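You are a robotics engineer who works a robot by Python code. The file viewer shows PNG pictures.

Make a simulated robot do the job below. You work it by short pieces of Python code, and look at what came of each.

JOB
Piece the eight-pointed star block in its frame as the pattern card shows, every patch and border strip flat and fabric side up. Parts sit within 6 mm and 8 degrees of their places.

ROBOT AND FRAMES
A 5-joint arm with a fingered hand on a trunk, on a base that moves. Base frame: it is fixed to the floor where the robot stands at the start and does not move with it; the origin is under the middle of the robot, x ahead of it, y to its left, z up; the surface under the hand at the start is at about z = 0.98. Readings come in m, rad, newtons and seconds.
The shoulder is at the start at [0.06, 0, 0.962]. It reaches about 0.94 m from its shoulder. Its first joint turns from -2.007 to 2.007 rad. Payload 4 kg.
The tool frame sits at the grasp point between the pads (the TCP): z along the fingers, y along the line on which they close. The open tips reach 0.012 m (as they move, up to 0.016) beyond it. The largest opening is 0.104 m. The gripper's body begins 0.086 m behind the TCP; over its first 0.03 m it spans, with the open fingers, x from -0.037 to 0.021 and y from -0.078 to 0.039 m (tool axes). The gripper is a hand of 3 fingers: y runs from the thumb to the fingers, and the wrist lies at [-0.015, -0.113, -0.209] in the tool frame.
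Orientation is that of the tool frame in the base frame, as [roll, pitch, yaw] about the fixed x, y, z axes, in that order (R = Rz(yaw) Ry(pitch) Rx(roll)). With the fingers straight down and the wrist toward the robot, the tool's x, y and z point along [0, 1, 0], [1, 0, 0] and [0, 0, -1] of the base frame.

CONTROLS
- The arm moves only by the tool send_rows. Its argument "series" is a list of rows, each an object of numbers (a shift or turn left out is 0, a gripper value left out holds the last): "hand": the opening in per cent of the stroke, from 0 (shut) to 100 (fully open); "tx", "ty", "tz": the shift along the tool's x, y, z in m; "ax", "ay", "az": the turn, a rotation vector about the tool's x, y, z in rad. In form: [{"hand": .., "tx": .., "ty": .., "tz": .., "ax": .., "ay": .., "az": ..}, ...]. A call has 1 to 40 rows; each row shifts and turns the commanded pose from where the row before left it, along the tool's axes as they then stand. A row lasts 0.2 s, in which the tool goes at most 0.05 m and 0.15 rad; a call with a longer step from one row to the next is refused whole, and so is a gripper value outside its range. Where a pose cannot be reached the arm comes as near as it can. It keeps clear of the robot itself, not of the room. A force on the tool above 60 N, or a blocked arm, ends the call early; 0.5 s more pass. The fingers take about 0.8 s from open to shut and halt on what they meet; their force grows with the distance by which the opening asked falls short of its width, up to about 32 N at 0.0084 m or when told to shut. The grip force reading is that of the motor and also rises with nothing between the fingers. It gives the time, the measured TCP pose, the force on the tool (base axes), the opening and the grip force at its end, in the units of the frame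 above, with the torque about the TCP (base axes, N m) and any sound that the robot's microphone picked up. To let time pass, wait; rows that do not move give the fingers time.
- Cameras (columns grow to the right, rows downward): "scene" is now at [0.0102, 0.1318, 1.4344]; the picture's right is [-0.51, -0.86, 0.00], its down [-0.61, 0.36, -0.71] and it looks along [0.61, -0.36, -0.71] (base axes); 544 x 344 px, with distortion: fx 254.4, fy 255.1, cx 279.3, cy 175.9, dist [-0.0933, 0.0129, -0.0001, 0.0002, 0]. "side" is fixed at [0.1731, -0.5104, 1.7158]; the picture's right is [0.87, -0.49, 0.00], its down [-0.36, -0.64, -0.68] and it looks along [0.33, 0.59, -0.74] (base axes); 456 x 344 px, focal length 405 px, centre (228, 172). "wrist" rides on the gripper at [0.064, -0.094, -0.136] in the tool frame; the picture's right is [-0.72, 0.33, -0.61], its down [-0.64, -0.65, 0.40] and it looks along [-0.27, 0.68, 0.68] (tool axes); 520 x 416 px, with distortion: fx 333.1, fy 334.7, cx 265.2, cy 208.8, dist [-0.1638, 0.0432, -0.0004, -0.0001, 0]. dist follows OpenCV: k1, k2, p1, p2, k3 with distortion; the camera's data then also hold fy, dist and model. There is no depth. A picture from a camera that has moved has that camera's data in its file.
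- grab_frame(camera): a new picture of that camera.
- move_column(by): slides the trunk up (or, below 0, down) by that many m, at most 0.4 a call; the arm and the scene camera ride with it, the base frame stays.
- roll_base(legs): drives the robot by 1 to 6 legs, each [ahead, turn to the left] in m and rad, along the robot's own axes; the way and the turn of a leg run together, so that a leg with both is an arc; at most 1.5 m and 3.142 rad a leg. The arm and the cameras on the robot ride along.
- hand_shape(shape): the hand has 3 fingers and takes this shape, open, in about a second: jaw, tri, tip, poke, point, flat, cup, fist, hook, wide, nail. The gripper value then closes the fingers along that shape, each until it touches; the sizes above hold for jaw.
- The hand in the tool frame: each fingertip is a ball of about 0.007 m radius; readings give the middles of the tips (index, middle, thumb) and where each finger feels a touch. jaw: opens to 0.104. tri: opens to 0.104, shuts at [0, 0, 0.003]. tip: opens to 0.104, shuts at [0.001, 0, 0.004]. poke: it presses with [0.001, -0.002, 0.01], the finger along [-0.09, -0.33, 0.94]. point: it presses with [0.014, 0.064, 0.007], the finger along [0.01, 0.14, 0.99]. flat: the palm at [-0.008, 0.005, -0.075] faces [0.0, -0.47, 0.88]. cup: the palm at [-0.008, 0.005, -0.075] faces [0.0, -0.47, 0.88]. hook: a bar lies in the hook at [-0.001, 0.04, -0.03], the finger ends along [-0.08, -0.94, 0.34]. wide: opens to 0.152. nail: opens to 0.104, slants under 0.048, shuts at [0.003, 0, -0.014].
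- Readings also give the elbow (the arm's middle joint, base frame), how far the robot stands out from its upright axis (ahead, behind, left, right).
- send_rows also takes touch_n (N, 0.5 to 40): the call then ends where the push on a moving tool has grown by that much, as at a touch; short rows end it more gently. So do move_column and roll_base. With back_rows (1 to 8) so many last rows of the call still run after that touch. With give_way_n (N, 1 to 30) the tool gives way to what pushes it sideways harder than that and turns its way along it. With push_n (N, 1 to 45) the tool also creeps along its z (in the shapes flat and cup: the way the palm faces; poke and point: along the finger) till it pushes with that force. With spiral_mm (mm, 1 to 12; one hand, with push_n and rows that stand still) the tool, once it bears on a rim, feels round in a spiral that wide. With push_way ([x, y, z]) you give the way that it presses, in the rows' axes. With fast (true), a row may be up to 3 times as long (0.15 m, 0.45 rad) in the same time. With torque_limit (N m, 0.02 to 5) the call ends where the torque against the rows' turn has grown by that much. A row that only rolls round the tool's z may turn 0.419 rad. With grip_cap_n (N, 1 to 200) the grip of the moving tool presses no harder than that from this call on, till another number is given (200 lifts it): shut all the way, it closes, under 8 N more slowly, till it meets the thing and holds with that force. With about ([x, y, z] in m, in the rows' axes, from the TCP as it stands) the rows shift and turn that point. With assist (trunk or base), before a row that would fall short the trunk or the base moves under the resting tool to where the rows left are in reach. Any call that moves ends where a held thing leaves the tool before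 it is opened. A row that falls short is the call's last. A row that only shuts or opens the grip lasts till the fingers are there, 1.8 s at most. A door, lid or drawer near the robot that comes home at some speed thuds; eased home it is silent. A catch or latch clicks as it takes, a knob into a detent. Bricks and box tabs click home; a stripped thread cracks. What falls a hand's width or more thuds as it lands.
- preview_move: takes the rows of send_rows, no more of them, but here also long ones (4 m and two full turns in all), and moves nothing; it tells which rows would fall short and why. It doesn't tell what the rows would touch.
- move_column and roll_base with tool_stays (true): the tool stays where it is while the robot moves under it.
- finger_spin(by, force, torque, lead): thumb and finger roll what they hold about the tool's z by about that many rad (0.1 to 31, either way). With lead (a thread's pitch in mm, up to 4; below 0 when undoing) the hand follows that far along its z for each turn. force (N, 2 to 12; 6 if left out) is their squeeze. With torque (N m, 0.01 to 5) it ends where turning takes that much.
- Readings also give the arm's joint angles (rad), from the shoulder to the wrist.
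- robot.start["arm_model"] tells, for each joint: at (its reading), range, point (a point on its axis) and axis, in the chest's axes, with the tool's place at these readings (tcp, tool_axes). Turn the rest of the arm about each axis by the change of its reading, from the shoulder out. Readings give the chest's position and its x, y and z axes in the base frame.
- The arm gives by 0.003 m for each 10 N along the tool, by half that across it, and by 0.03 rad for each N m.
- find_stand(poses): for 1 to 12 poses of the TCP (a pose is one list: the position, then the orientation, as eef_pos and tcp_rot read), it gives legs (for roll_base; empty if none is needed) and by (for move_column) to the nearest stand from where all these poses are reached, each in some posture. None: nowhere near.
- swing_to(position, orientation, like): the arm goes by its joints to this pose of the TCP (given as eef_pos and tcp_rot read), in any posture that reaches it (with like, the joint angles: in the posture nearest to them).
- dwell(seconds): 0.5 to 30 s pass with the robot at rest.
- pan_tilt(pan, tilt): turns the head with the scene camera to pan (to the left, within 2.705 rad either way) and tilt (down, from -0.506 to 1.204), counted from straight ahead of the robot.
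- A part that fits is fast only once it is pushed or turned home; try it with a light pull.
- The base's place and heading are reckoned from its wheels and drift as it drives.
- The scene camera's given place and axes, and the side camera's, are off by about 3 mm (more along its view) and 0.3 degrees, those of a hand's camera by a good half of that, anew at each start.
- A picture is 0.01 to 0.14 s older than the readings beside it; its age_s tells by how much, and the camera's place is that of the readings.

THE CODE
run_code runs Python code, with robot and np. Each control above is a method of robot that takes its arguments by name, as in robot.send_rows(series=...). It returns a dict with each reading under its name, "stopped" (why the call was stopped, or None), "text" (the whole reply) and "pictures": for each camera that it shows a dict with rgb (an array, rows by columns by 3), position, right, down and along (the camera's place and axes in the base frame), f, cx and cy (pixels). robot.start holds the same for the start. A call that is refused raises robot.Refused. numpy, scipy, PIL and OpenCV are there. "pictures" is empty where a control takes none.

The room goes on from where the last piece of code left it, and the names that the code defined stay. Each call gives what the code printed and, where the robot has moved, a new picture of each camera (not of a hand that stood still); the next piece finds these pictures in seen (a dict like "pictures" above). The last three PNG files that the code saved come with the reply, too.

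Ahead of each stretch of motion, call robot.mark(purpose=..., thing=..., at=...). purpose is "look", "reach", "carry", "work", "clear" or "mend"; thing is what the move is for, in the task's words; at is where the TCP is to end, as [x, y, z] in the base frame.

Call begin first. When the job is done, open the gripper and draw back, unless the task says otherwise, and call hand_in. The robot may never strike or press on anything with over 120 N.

Request:
begin()

```text
The code runs in /workdir/runs/start0.
t: 0.0
eef_pos: [0.6832, 0.0178, 1.0203]
tcp_rot: [-3.141, -0.001, 1.572]
force: [-0.1, -0.3, 0.4]
wrist_torque: [0.01, 0.03, 0.01]
finger_gap: 0.1034
gripper_force: 0.1
shape: jaw
fingertips: [[0.006, 0.0572, 0.0026], [-0.0118, 0.0591, 0.0046], [-0.0013, -0.0594, 0.0024]]
joint angles: [-0.005, 0.363, 0.0, 1.419, 0.0, 0.716, 0.003]
elbow: [0.2166, 0.0006, 1.2656]
trunk travel left (down, up): [-0.475, 0.515]
robot x, y, heading: [-0.0031, 0.0025, 0.001]
stands out: [0.759, 0.286, 0.326, 0.326]
chest position: [0.0002, -0.0001, 0.9626]
chest axes: [[1.0, 0.0, 0.0], [0.0, 1.0, -0.0001], [0.0, 0.0001, 1.0]]
head pan, tilt: [-0.531, 0.785]
at 0 s; pictures: scene, wrist, side
```

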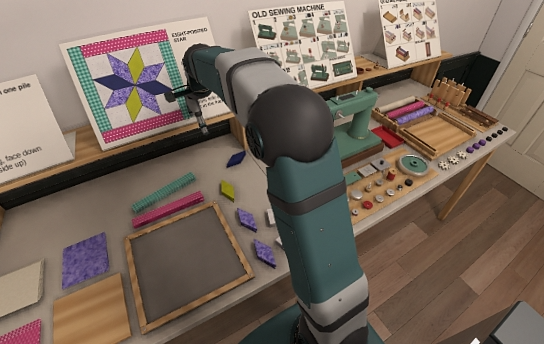

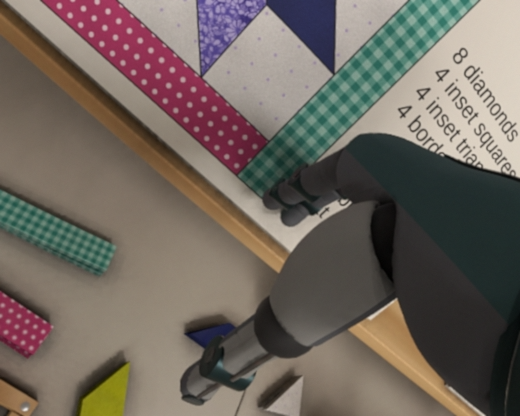

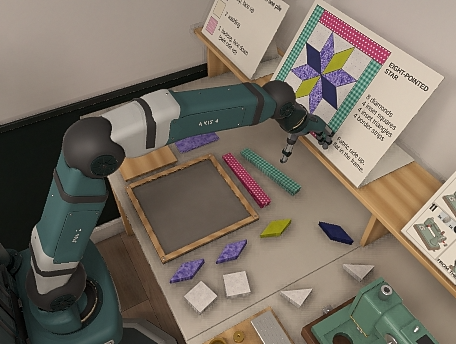

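```python
import cv2, json
from PIL import Image
print(robot.start.keys())
P=robot.start['pictures']
for k,v in P.items():
    print(k,{a:b for a,b in v.items() if a!='rgb'})
    Image.fromarray(v['rgb']).resize((v['rgb'].shape[1]*3,v['rgb'].shape[0]*3),Image.LANCZOS).save(f'{k}0.png')
print(robot.start['arm_model'])
print(robot.start['text'])
import os; print(os.listdir('.'))
```

```text
dict_keys(['stopped', 'text', 't', 'eef_pos', 'tcp_rot', 'force', 'wrist_torque', 'finger_gap', 'gripper_force', 'shape', 'fingertips', 'joint angles', 'elbow', 'trunk travel left (down, up)', 'robot x, y, heading', 'stands out', 'chest position', 'chest axes', 'head pan, tilt', 'pictures', 'arm_model'])
scene {'position': array([0.0102, 0.1318, 1.4344]), 'right': array([-5.057e-01, -8.627e-01,  1.000e-04]), 'down': array([-0.6102,  0.3576, -0.7069]), 'along': array([ 0.6098, -0.3575, -0.7073]), 'f': 254.4, 'cx': 279.3, 'cy': 175.9, 'fy': 255.1, 'dist': array([-0.0933,  0.0129, -0.0001,  0.0002,  0.    ]), 'model': 'radial', 'age_s': 0.033}
wrist {'position': array([0.5886, 0.0807, 1.1544]), 'right': array([ 0.3263, -0.7198,  0.6128]), 'down': array([-0.6514, -0.641 , -0.406 ]), 'along': array([ 0.685 , -0.2666, -0.678 ]), 'f': 333.1, 'cx': 265.2, 'cy': 208.8, 'fy': 334.7, 'dist': array([-1.638e-01,  4.320e-02, -4.000e-04, -1.000e-04,  0.000e+00]), 'model': 'radial', 'age_s': 0.054}
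side {'position': array([ 0.1731, -0.5104,  1.7158]), 'right': array([ 0.8735, -0.4869,  0.    ]), 'down': array([-0.3591, -0.6441, -0.6754]), 'along': array([ 0.3289,  0.5899, -0.7375]), 'f': 404.6, 'cx': 228.0, 'cy': 172.0, 'age_s': 0.061}
{'at': [-0.00454, 0.36233, 0.0, 1.41878, -0.00017, 0.71471, 0.00367], 'range': [[-1.95477, 1.95477], [-0.31416, 2.70526], [0.0, 0.0], [0.03491, 2.56563], [0.0, 0.0], [-2.00713, 2.00713], [-3.00197, 3.00197]], 'point': [[0.06, -0.0001, -0.0999], [0.06, -0.0001, 0.0001], [0.096, 0.0001, 0.0953], [0.2152, 0.0006, 0.3042], [0.334, 0.0011, 0.317], [0.5698, 0.0022, 0.2667], [0.6119, 0.0024, 0.2108]], 'axis': [[0.0, 0.0001, -1.0], [-0.0045, 1.0, 0.0001], [0.0, 0.0, 0.0], [-0.0045, 1.0, 0.0001], [0.0, 0.0, 0.0], [-0.0045, 1.0, 0.0001], [0.6019, 0.0028, -0.7986]], 'slides': [False, False, False, False, False, False, False], 'tcp': [0.6833, 0.018, 0.0576], 'tool_axes': [[-0.0016, 1.0, 0.0023], [1.0, 0.0016, 0.0001], [0.0001, 0.0023, -1.0]]}
t: 0.0
eef_pos: [0.6832, 0.0178, 1.0203]
tcp_rot: [-3.141, -0.001, 1.572]
force: [-0.1, -0.3, 0.4]
wrist_torque: [0.01, 0.03, 0.01]
finger_gap: 0.1034
gripper_force: 0.1
shape: jaw
fingertips: [[0.006, 0.0572, 0.0026], [-0.0118, 0.0591, 0.0046], [-0.0013, -0.0594, 0.0024]]
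joint angles: [-0.005, 0.363, 0.0, 1.419, 0.0, 0.716, 0.003]
elbow: [0.2166, 0.0006, 1.2656]
trunk travel left (down, up): [-0.475, 0.515]
robot x, y, heading: [-0.0031, 0.0025, 0.001]
stands out: [0.759, 0.286, 0.326, 0.326]
chest position: [0.0002, -0.0001, 0.9626]
chest axes: [[1.0, 0.0, 0.0], [0.0, 1.0, -0.0001], [0.0, 0.0001, 1.0]]
head pan, tilt: [-0.531, 0.785]
['now.json', '.link', '.new', '.mark', 'side0.png', 'wrist0.png', '.shown', 'scene0.png', 'printed.txt', 'pics']
at 0 s; pictures: scene0.png, wrist0.png, side0.png
```

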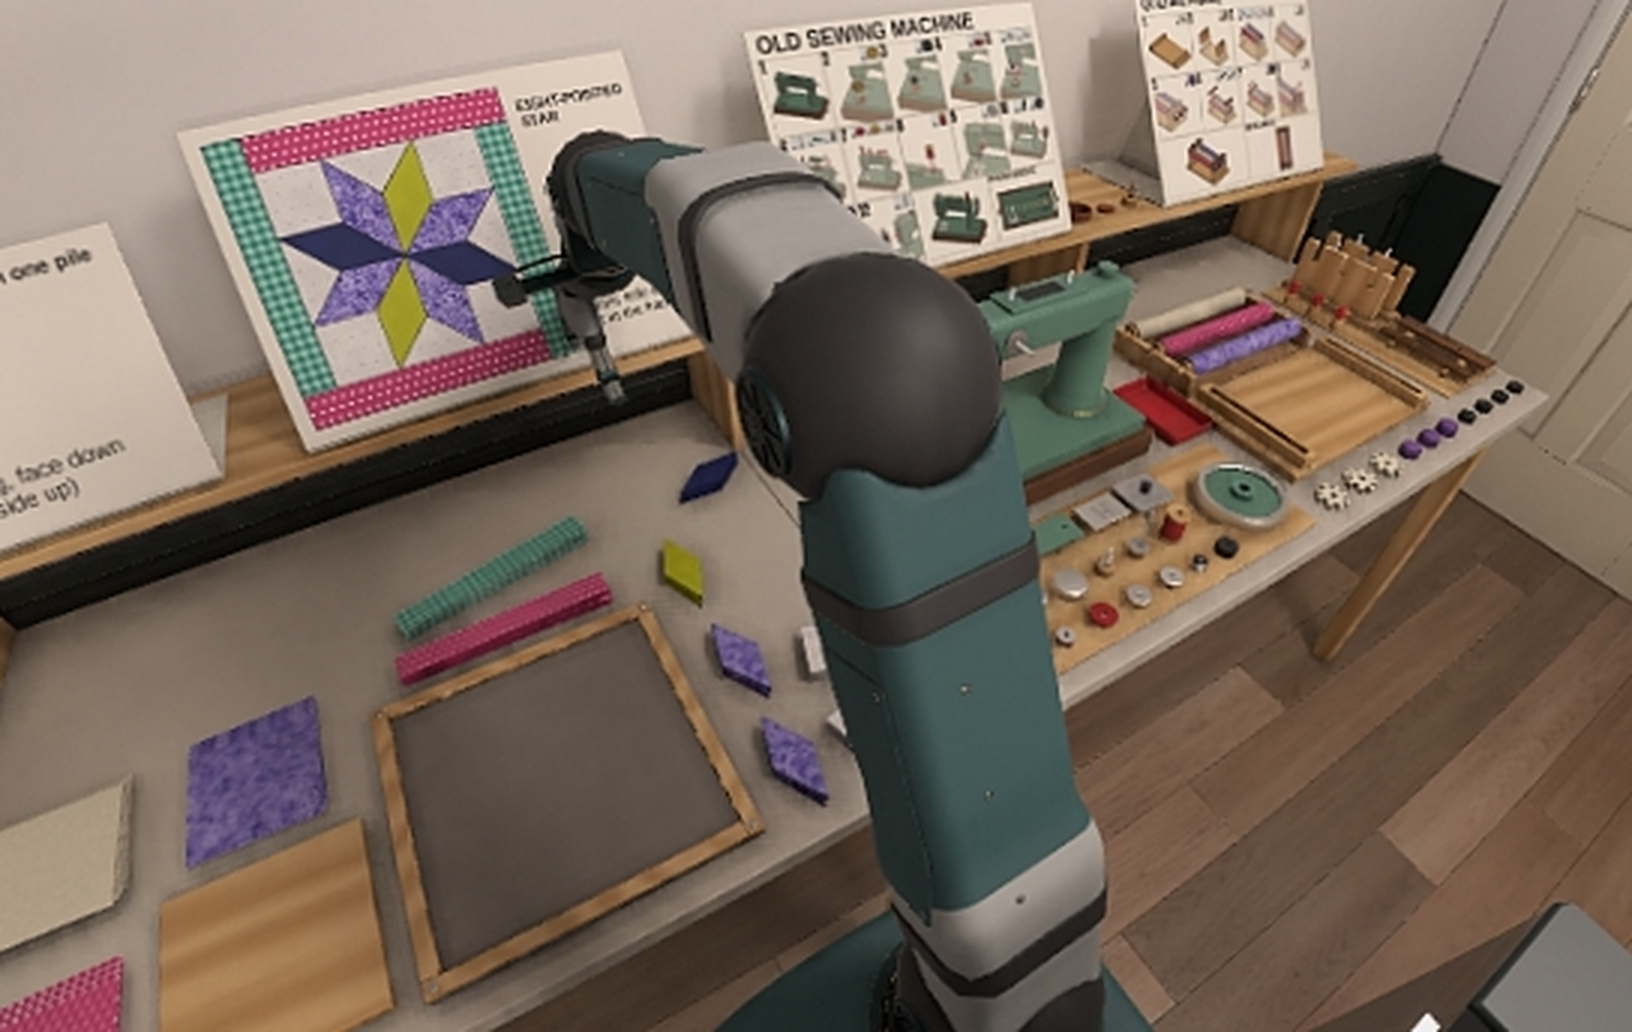

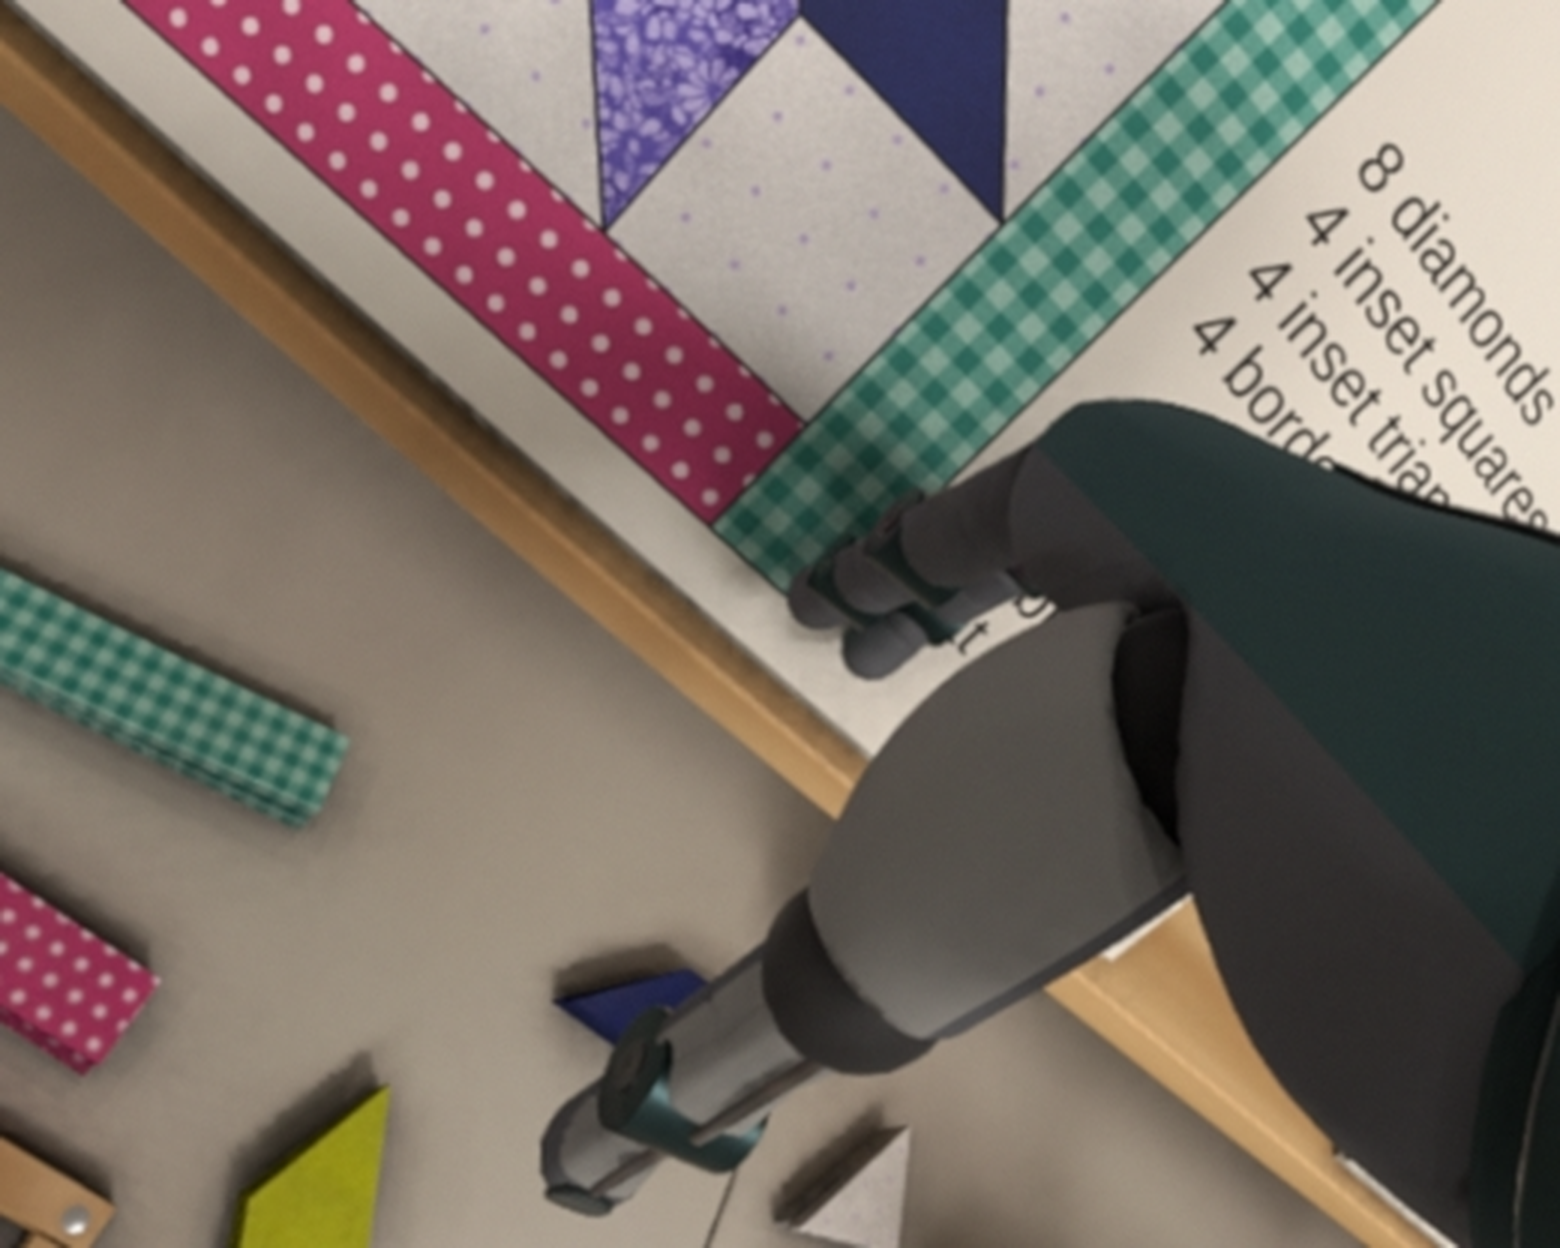

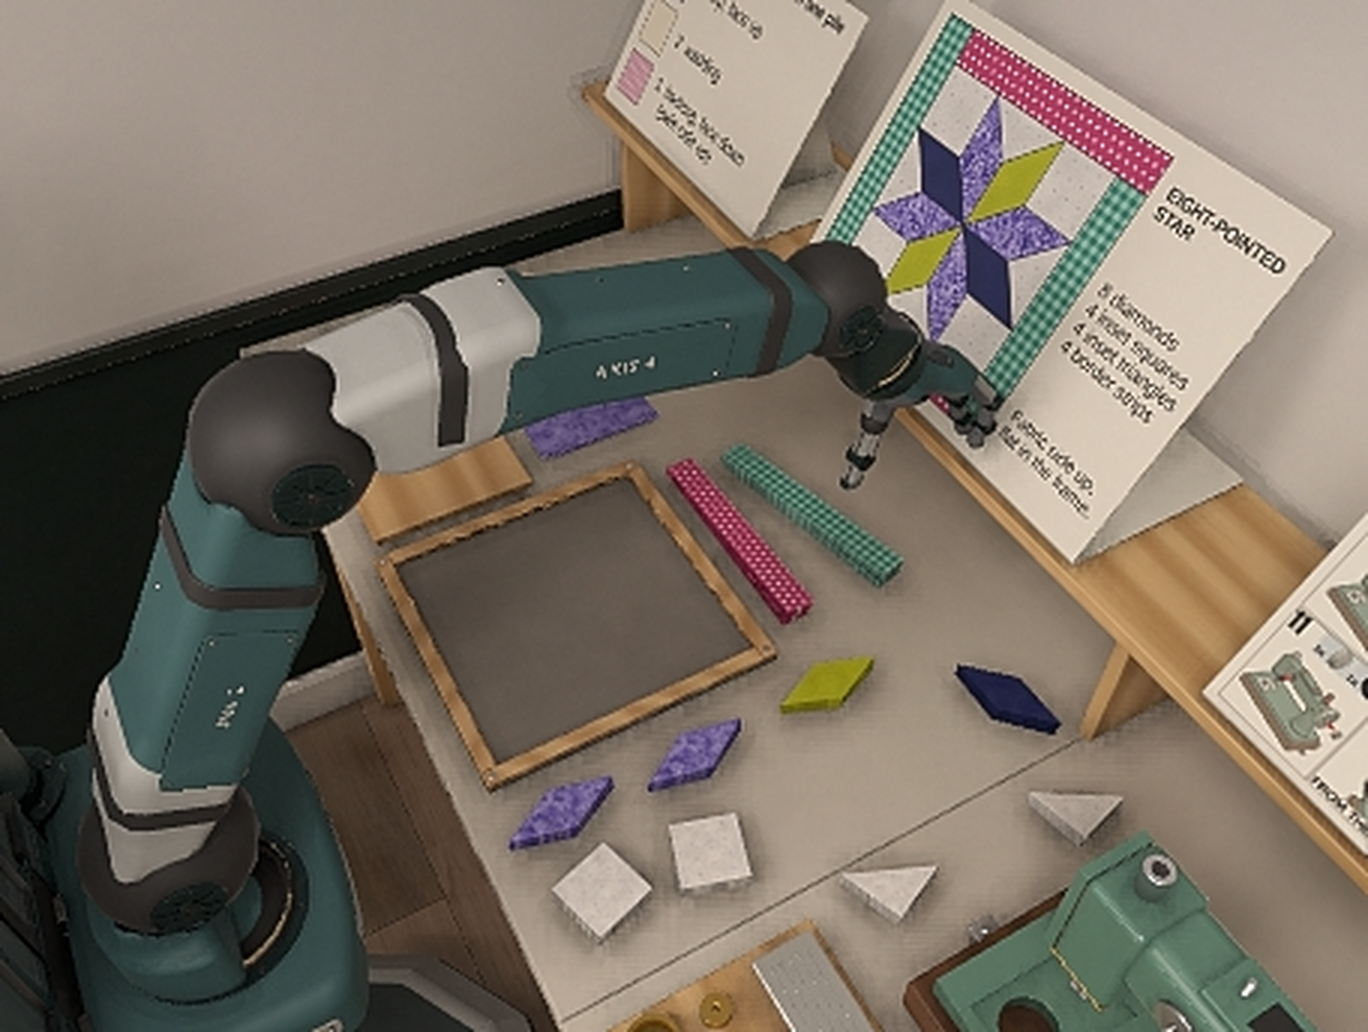

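```python
from scipy.spatial.transform import Rotation as Rot
from scipy.optimize import least_squares
def camR(c): 
    R=np.array([c['right'],c['down'],c['along']],float)
    u,s,vt=np.linalg.svd(R); return u@vt
def camK(c): return np.array([[c['f'],0,c['cx']],[0,c.get('fy',c['f']),c['cy']],[0,0,1.]])
def camD(c): return np.array(c.get('dist',np.zeros(5)),float)
def proj(c,X):
    X=np.atleast_2d(np.array(X,float)); Y=(X-c['position'])@camR(c).T
    x=Y[:,0]/Y[:,2]; y=Y[:,1]/Y[:,2]; k1,k2,p1,p2,k3=camD(c)
    r2=x*x+y*y; d=1+k1*r2+k2*r2**2+k3*r2**3
    xd=x*d+2*p1*x*y+p2*(r2+2*x*x); yd=y*d+p1*(r2+2*y*y)+2*p2*x*y
    K=camK(c); return np.stack([K[0,0]*xd+K[0,2],K[1,1]*yd+K[1,2]],1)
def ray(c,uv):
    uv=np.atleast_2d(np.array(uv,float))
    n=cv2.undistortPointsIter(uv.reshape(-1,1,2),camK(c),camD(c),None,None,(3,50,1e-9)).reshape(-1,2)
    d=np.c_[n,np.ones(len(n))]@camR(c); return d/np.linalg.norm(d,axis=1,keepdims=True)
def onz(c,uv,z):
    d=ray(c,uv); t=(z-c['position'][2])/d[:,2]; return c['position']+d*t[:,None]
def tri(obs):
    A=np.zeros((3,3));b=np.zeros(3)
    for c,uv in obs:
        d=ray(c,uv)[0]; M=np.eye(3)-np.outer(d,d); A+=M; b+=M@c['position']
    X=np.linalg.solve(A,b); return X,[np.round(proj(c,X)[0]-uv,2) for c,uv in obs]
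def grab(cam,n=1):
    ims=[]
    for i in range(n):
        r=robot.grab_frame(camera=cam); c=r['pictures'][cam]; ims.append(c['rgb'].astype(float))
    c=dict(c); c['rgb']=np.clip(np.mean(ims,0)+.5,0,255).astype(np.uint8); return c
def ortho(c,x0,x1,y0,y1,z,res=0.0005):
    # image: up=+x, right=-y
    xs=np.arange(x1,x0,-res); ys=np.arange(y1,y0,-res)
    X,Y=np.meshgrid(xs,ys,indexing='ij')
    Pn=np.stack([X.ravel(),Y.ravel(),np.full(X.size,z)],1)
    uv=proj(c,Pn)
    Yc=(Pn-c['position'])@camR(c).T
    bad=(Yc[:,2]<0.01)|((Yc[:,0]**2+Yc[:,1]**2)/Yc[:,2]**2>3)
    uv[bad]=-100
    uv=uv.reshape(X.shape+(2,)).astype(np.float32)
    return cv2.remap(c['rgb'],uv[...,0],uv[...,1],cv2.INTER_CUBIC)
def crop(c,u0,u1,v0,v1,s,name):
    im=cv2.resize(c['rgb'][v0:v1,u0:u1],None,fx=s,fy=s,interpolation=cv2.INTER_CUBIC)
    Image.fromarray(im).save(name); return im
r=robot.grab_frame(camera='side'); print(r.keys(), r['text'])
S0=grab('side',6); C0=grab('scene',6); W0=grab('wrist',4)
for nm,a,b in [('fr_farR',(643,608),(766,649)),('fr_nearR',(755,826),(492,779)),('fr_nearL',(433,991),(385,565)),('fr_farL',(381,718),(629,469))]:
    a=(np.array(a)+.5)/3-.5;b=(np.array(b)+.5)/3-.5
    print(nm,tri([(C0,a),(S0,b)]))
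crop(S0,120,390,135,325,6,'a.png'); crop(C0,115,290,140,340,7,'b.png')
```

```text
dict_keys(['stopped', 'text', 'taken', 'pictures']) taken
fr_farR (array([0.57402532, 0.05062455, 0.78301834]), [array([0.12, 0.11]), array([ 0.08, -0.17])])
fr_nearR (array([0.29324065, 0.05155084, 0.77689078]), [array([0.18, 0.16]), array([ 0.15, -0.2 ])])
fr_nearL (array([0.29644573, 0.33786943, 0.77043274]), [array([0.42, 0.37]), array([ 0.23, -0.38])])
fr_farL (array([0.57391647, 0.33229597, 0.77920331]), [array([0.56, 0.43]), array([ 0.2 , -0.61])])
at 0 s; pictures: a.png, b.png
```

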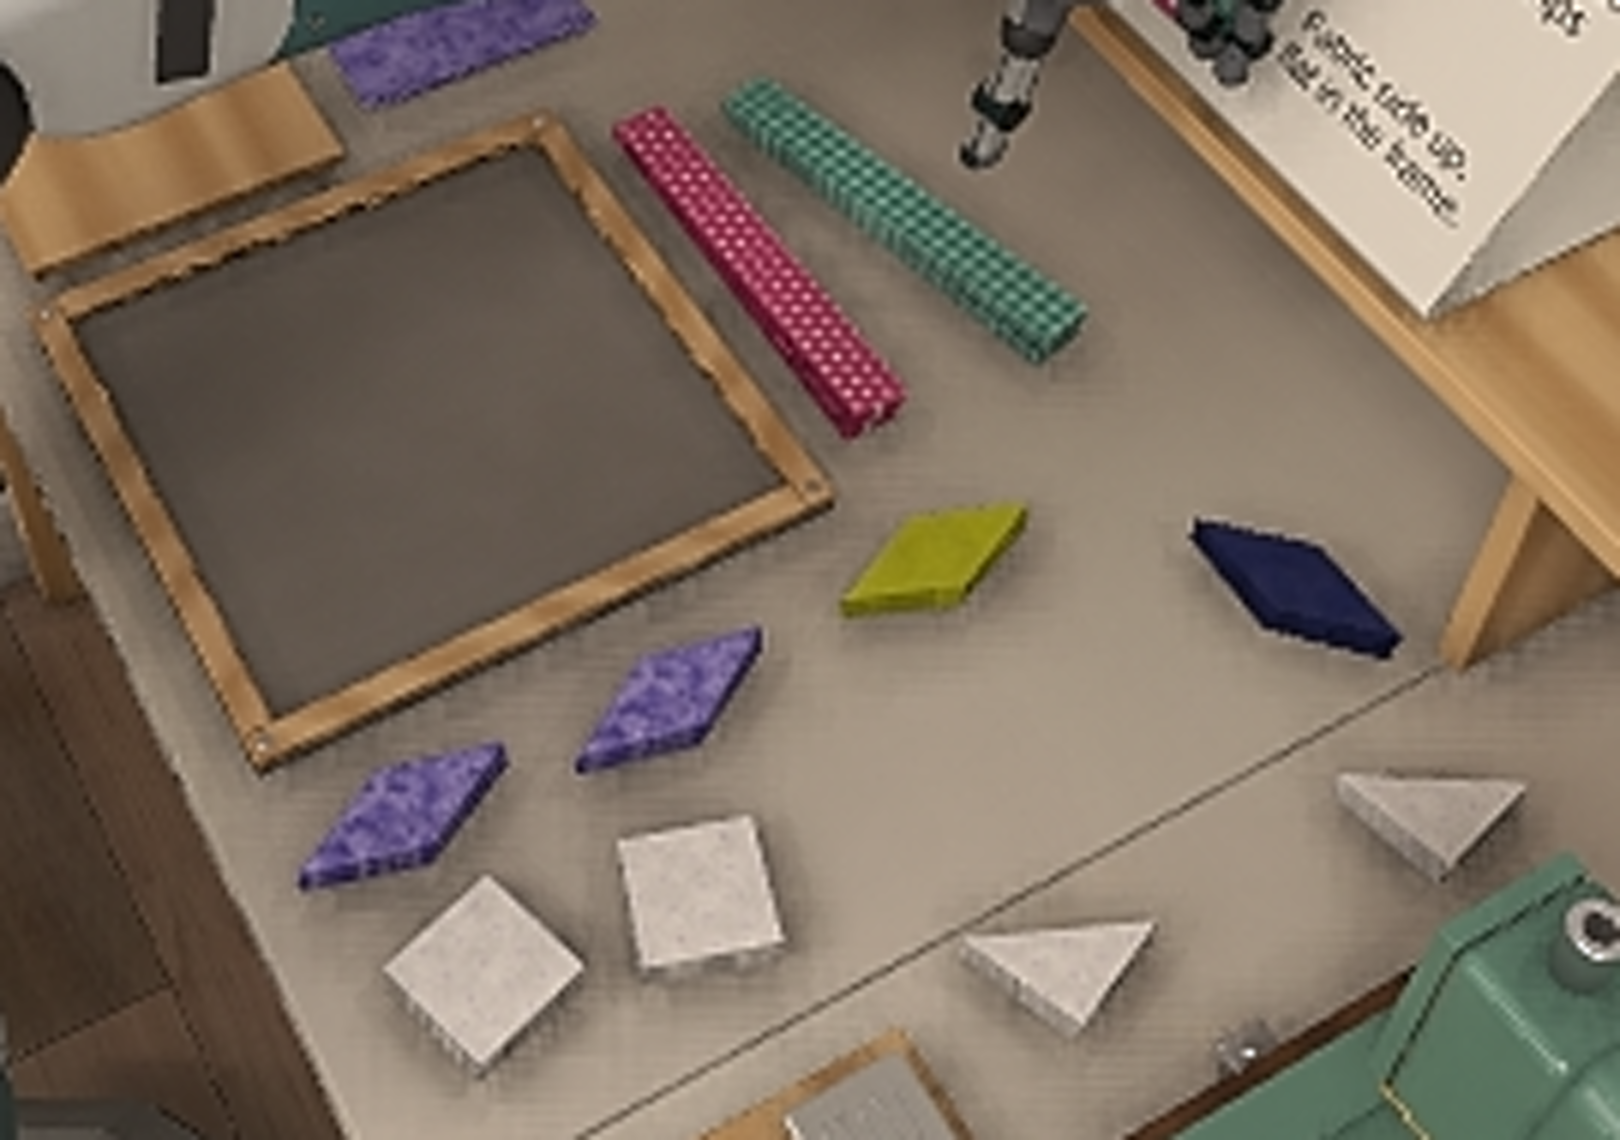

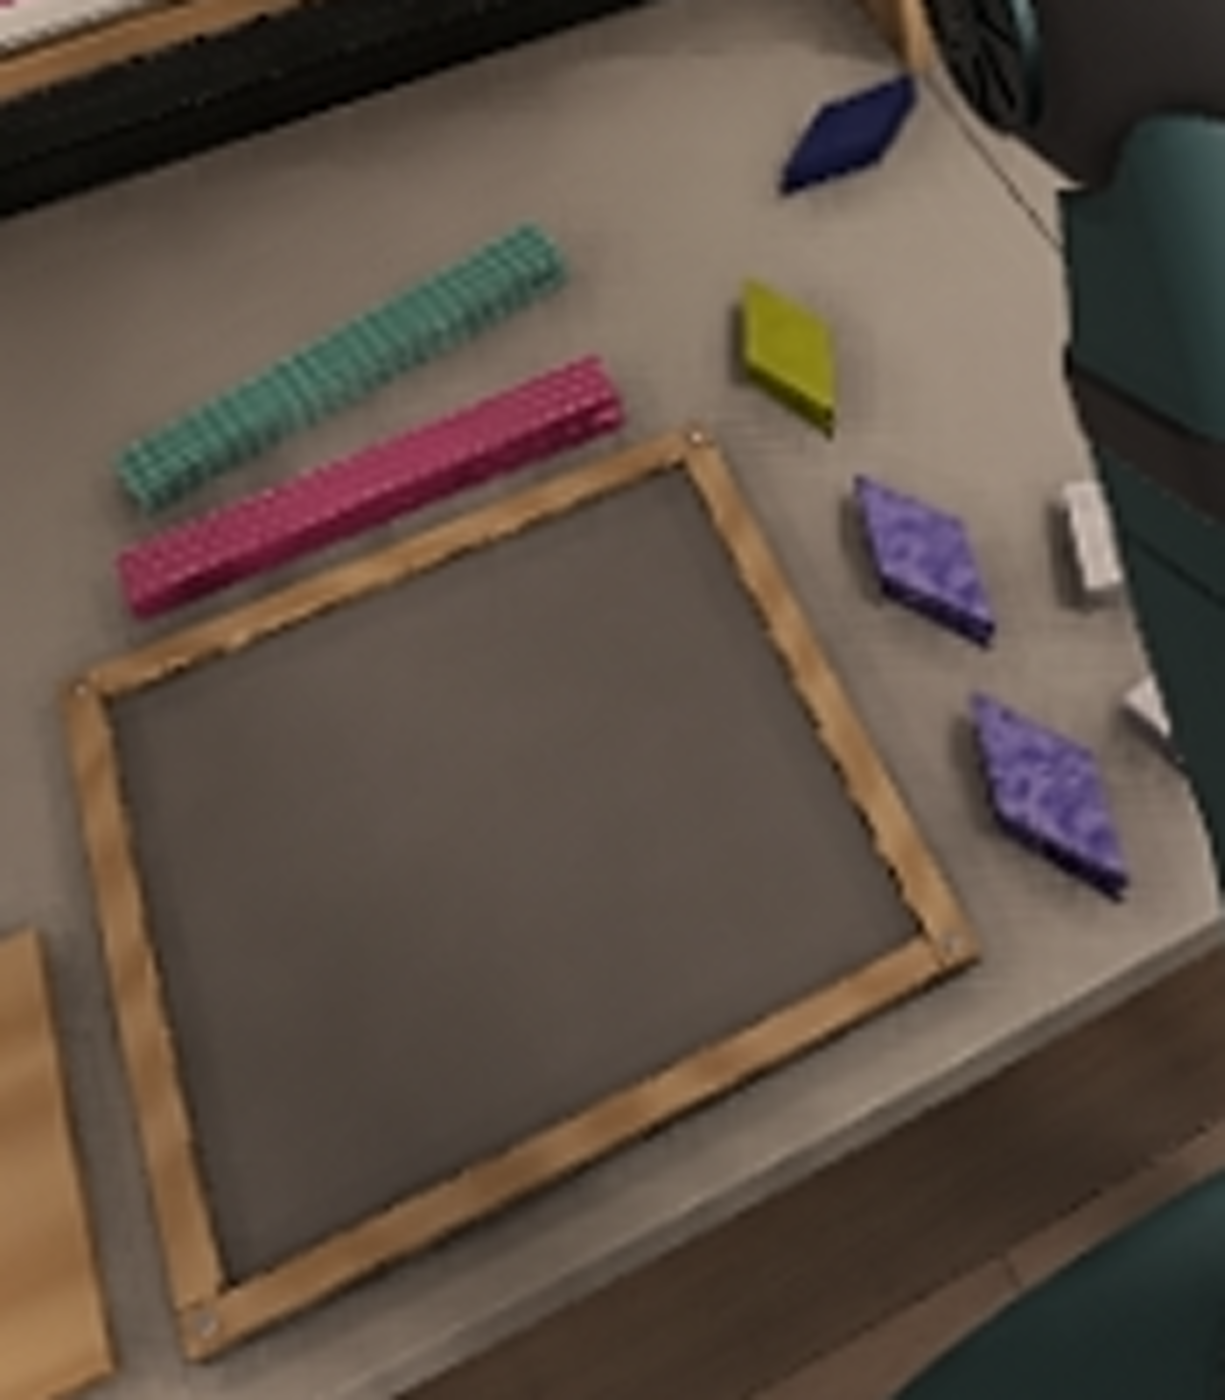

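```python
def grid(im,x0,x1,y0,y1,res,step=0.05):
    im=im.copy()
    for x in np.arange(np.ceil(x0/step)*step,x1,step):
        r_=int(round((x1-x)/res)); cv2.line(im,(0,r_),(12,r_),(255,255,0),1); cv2.putText(im,f'{x:.2f}',(14,r_+4),0,0.4,(255,255,0),1)
    for y in np.arange(np.ceil(y0/step)*step,y1,step):
        c_=int(round((y1-y)/res)); cv2.line(im,(c_,0),(c_,12),(255,255,0),1); cv2.putText(im,f'{y:.2f}',(c_-14,24),0,0.4,(255,255,0),1)
    return im
box=(0.24,0.82,-0.32,0.40)
Image.fromarray(grid(ortho(S0,*box,0.785,0.0005),*box,0.0005)).save('a.png')
Image.fromarray(grid(ortho(C0,*box,0.785,0.0005),*box,0.0005)).save('b.png')
# card
und=cv2.undistortPoints(((np.array([[200,146],[499,86],[566,356],[314,431]],float)+.5)/3-.5).reshape(-1,1,2),camK(C0),camD(C0)).reshape(-1,2)
dst=np.array([[100,100],[900,100],[900,900],[100,900]],np.float32)
H=cv2.getPerspectiveTransform(dst,und.astype(np.float32))
uu,vv=np.meshgrid(np.arange(1400),np.arange(1000))
q=cv2.perspectiveTransform(np.stack([uu,vv],-1).reshape(-1,1,2).astype(np.float64),H).reshape(-1,2)
uv=proj(C0,C0['position']+np.c_[q,np.ones(len(q))]@camR(C0)).reshape(1000,1400,2).astype(np.float32)
Image.fromarray(cv2.remap(C0['rgb'],uv[...,0],uv[...,1],cv2.INTER_CUBIC)).save('c.png')
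```

```text
at 0 s; pictures: a.png, b.png, c.png
```

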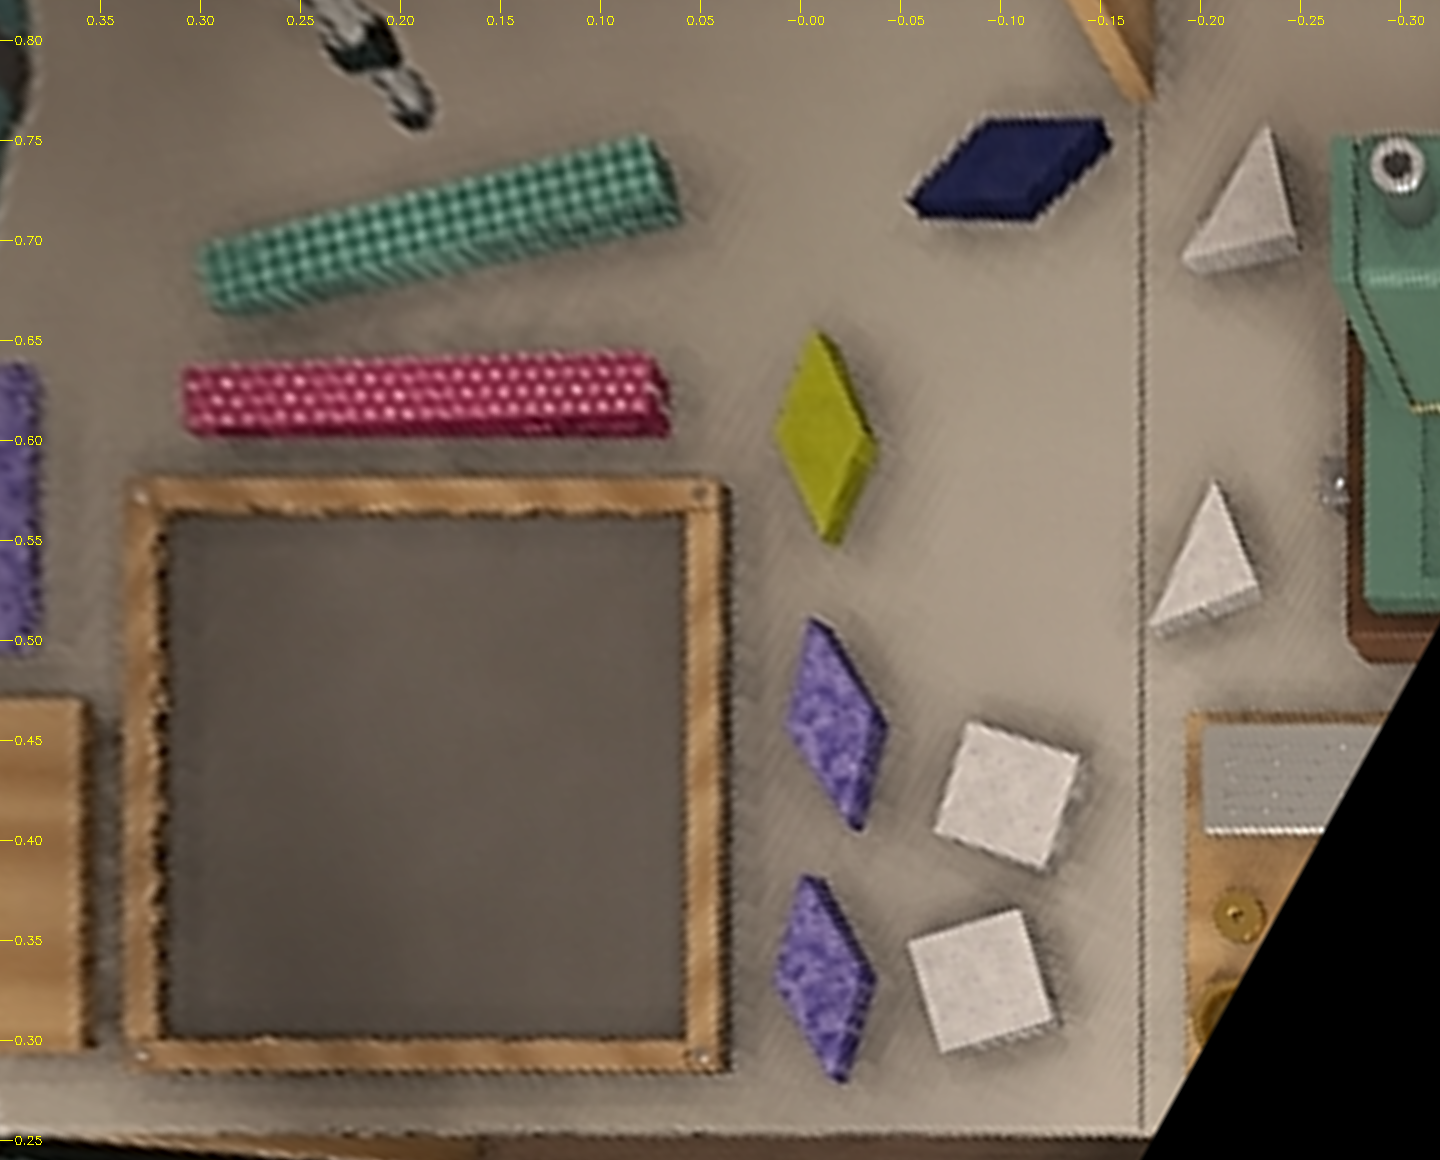

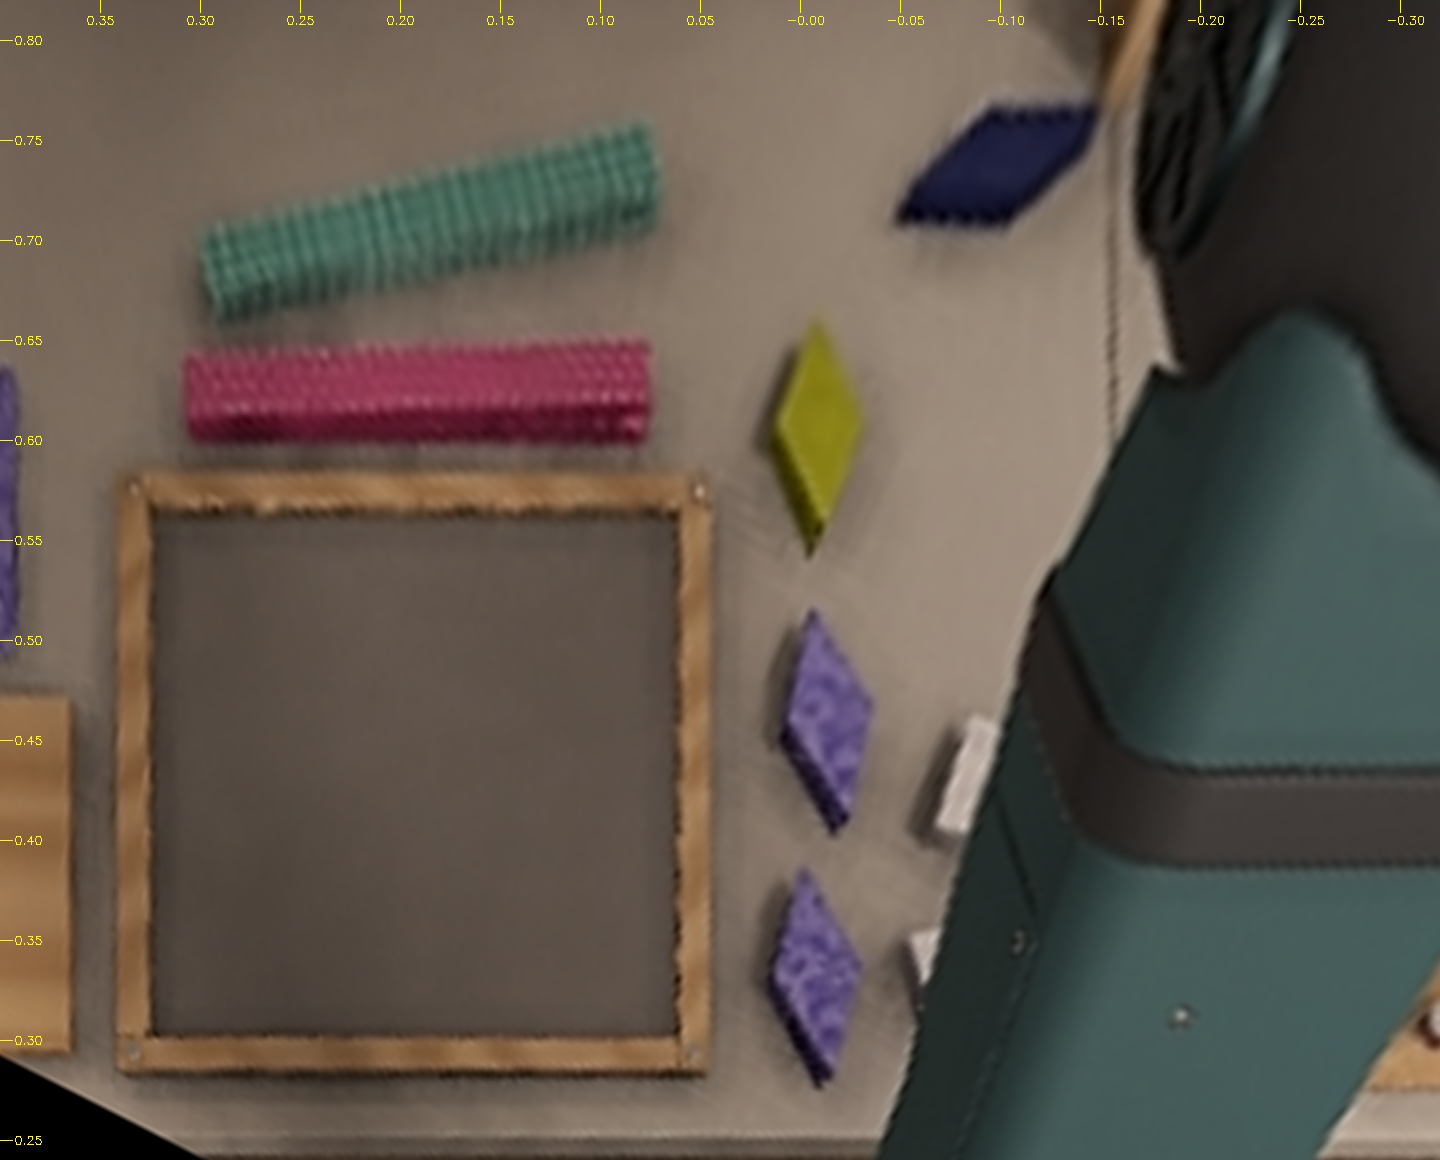

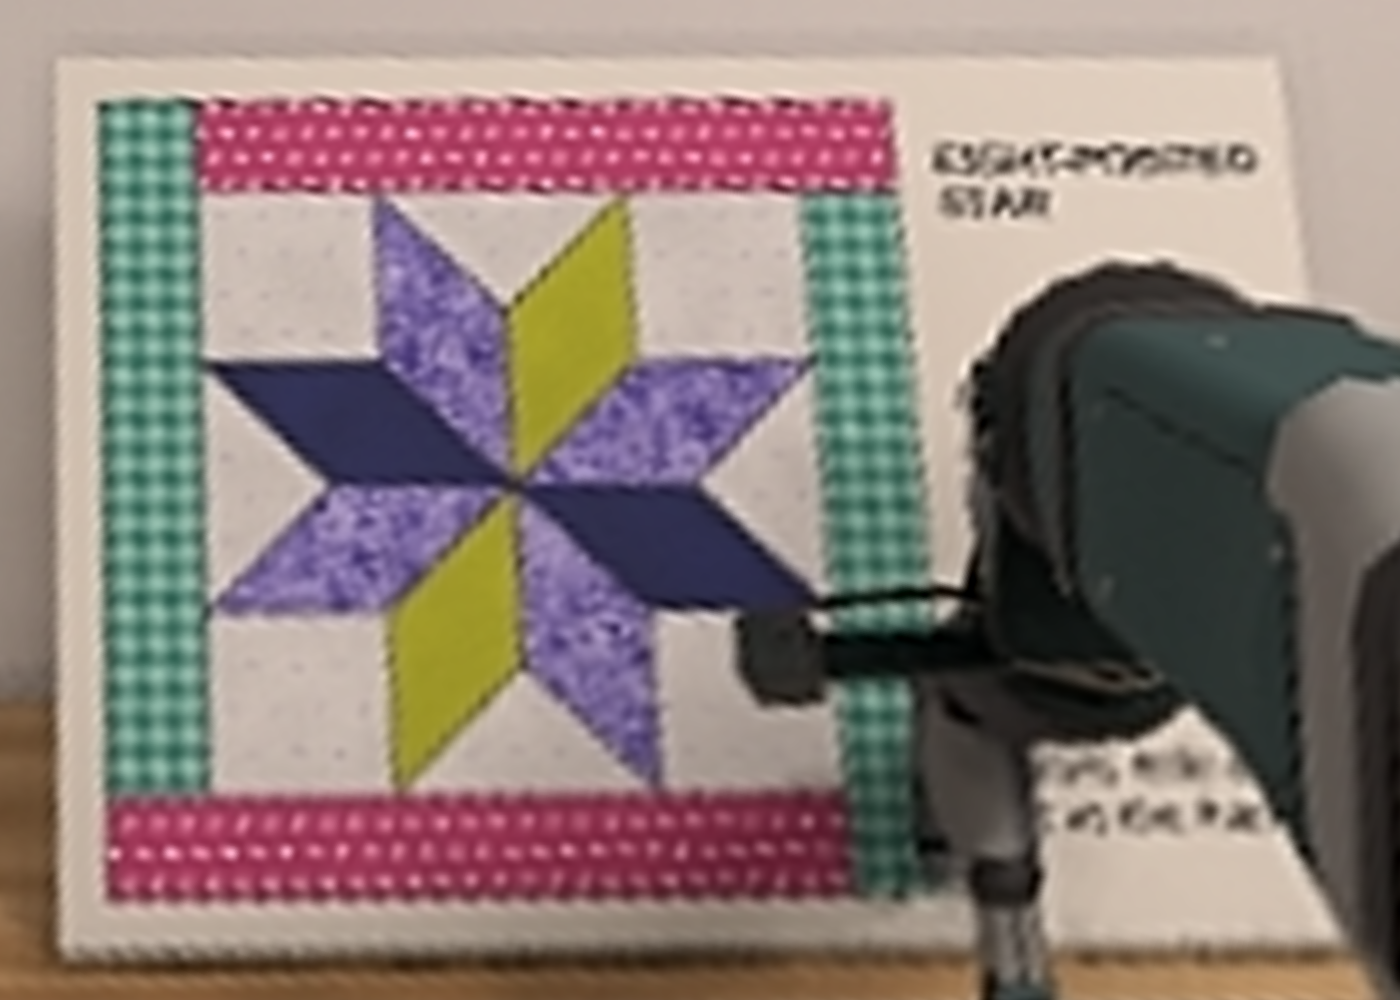

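```python
def p3(u,v): return (np.array([u,v],float)+.5)/3-.5
def pS(u,v): return (np.array([u,v],float)+.5)/6-.5+[120,135]
def pC(u,v): return (np.array([u,v],float)+.5)/7-.5+[115,140]
print('screws')
for a,b in [((696,437),(812,486)),((951,944),(262,746)),((208,1324),(44,316)),((82,690),(538,123))]:
    print(tri([(C0,pC(*a)),(S0,pS(*b))]))
print('green far tip top',tri([(C0,pC(749,279)),(S0,pS(1026,503)),(W0,p3(388,1087))]))
print('green near tip top',tri([(C0,pC(836,408)),(S0,pS(841,599))]))
print('green near tip bot',tri([(C0,pC(831,436)),(S0,pS(843,618))]))
print('pink far right top',tri([(C0,pC(598,355)),(S0,pS(906,392)),(W0,p3(160,980))]))
print('teal far right top',tri([(C0,pC(539,223)),(S0,pS(1086,311)),(W0,p3(350,740))]))
print('navy left tip top',tri([(C0,pC(787,166)),(S0,pS(1195,518)),(W0,p3(553,1000))]))
print('tri2 tip',tri([(S0,pS(1526,783)),(W0,p3(908,1127))]))
print('shelf support foot',tri([(C0,pC(921,72)),(S0,pS(1447,665))]))
print('card pattern BR',tri([(S0,p3(962,412)),(W0,p3(712,525)),(C0,p3(551,358))]))
print('card pattern TL',tri([(S0,p3(950,13)),(C0,p3(200,146))]))
print('card pattern TR',tri([(S0,p3(1174,157)),(C0,p3(498,86))]))
print('card centre',tri([(S0,p3(962,224)),(C0,p3(405,255))]))
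# shelf front edge
for z in [0.9,0.92,0.94,0.96,0.98]:
    print(z,onz(S0,[p3(910,410),p3(1130,640),p3(1360,880)],z)[:,0],onz(C0,[p3(0,578),p3(400,440),p3(690,348)],z)[:,0],onz(W0,[p3(0,60),p3(400,420),p3(850,790)],z)[:,0])
box=(-0.6,1.2,-1.2,1.2)
Image.fromarray(np.vstack([grid(ortho(S0,*box,0.0,0.0025),*box,0.0025,0.2),grid(ortho(C0,*box,0.0,0.0025),*box,0.0025,0.2)])).save('a.png')
```

```text
screws
(array([0.57345674, 0.05046825, 0.78538432]), [array([0.09, 0.08]), array([ 0.06, -0.13])])
(array([0.29368225, 0.05275396, 0.77892177]), [array([0.54, 0.49]), array([ 0.45, -0.61])])
(array([0.29364073, 0.33285836, 0.78151171]), [array([0.61, 0.54]), array([ 0.33, -0.55])])
(array([0.57330969, 0.33141747, 0.7843497 ]), [array([0.53, 0.41]), array([ 0.18, -0.58])])
green far tip top (array([ 0.65916739, -0.00694829,  0.7840804 ]), [array([-0.57,  0.42]), array([ 0.87, -0.28]), array([0.14, 2.63])])
green near tip top (array([ 0.54992358, -0.01282539,  0.79186676]), [array([0.33, 0.29]), array([ 0.23, -0.48])])
green near tip bot (array([ 0.55501713, -0.00915382,  0.76788384]), [array([0.34, 0.3 ]), array([ 0.24, -0.51])])
pink far right top (array([0.64674831, 0.07642723, 0.78494979]), [array([-0.34,  0.42]), array([ 0.98, -0.47]), array([-0.79,  2.68])])
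teal far right top (array([0.75310709, 0.0755755 , 0.78638182]), [array([-0.61,  0.31]), array([ 0.69, -0.51]), array([0.26, 2.89])])
navy left tip top (array([ 0.72187801, -0.05110868,  0.78577976]), [array([-1.14,  1.7 ]), array([ 0.21, -0.81]), array([6.25, 2.56])])
tri2 tip (array([ 0.76282559, -0.23151223,  0.78024712]), [array([ 0.46, -0.28]), array([-0.63,  0.75])])
shelf support foot (array([ 0.7817339 , -0.16379397,  0.7682896 ]), [array([0.4 , 0.37]), array([ 0.3 , -0.77])])
card pattern BR (array([0.75543909, 0.04837485, 1.00194997]), [array([-0.97,  1.43]), array([ 5.14, -4.3 ]), array([-0.4 ,  0.19])])
card pattern TL (array([0.87494972, 0.27838016, 1.2375858 ]), [array([-0.01, -0.63]), array([0.51, 0.48])])
card pattern TR (array([0.87518227, 0.01132349, 1.2375654 ]), [array([ 0.04, -0.37]), array([0.19, 0.23])])
card centre (array([0.80971442, 0.14642732, 1.12216291]), [array([ 0.04, -0.39]), array([0.27, 0.26])])
0.9 [0.80178212 0.79332548 0.78722933] [0.85011118 0.85439264 0.85775061] [0.79911786 0.79693722 0.80198596]
0.92 [0.78636947 0.77812015 0.77217345] [0.81867738 0.82279861 0.8260309 ] [0.78256772 0.78055851 0.78521033]
0.94 [0.77095681 0.76291482 0.75711757] [0.78724357 0.79120457 0.79431119] [0.76601757 0.7641798  0.76843471]
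0.96 [0.75554416 0.74770948 0.74206169] [0.75580977 0.75961054 0.76259148] [0.74946742 0.74780109 0.75165908]
0.98 [0.74013151 0.73250415 0.72700581] [0.72437597 0.7280165  0.73087177] [0.73291728 0.73142237 0.73488345]
at 0 s; pictures: a.png
```

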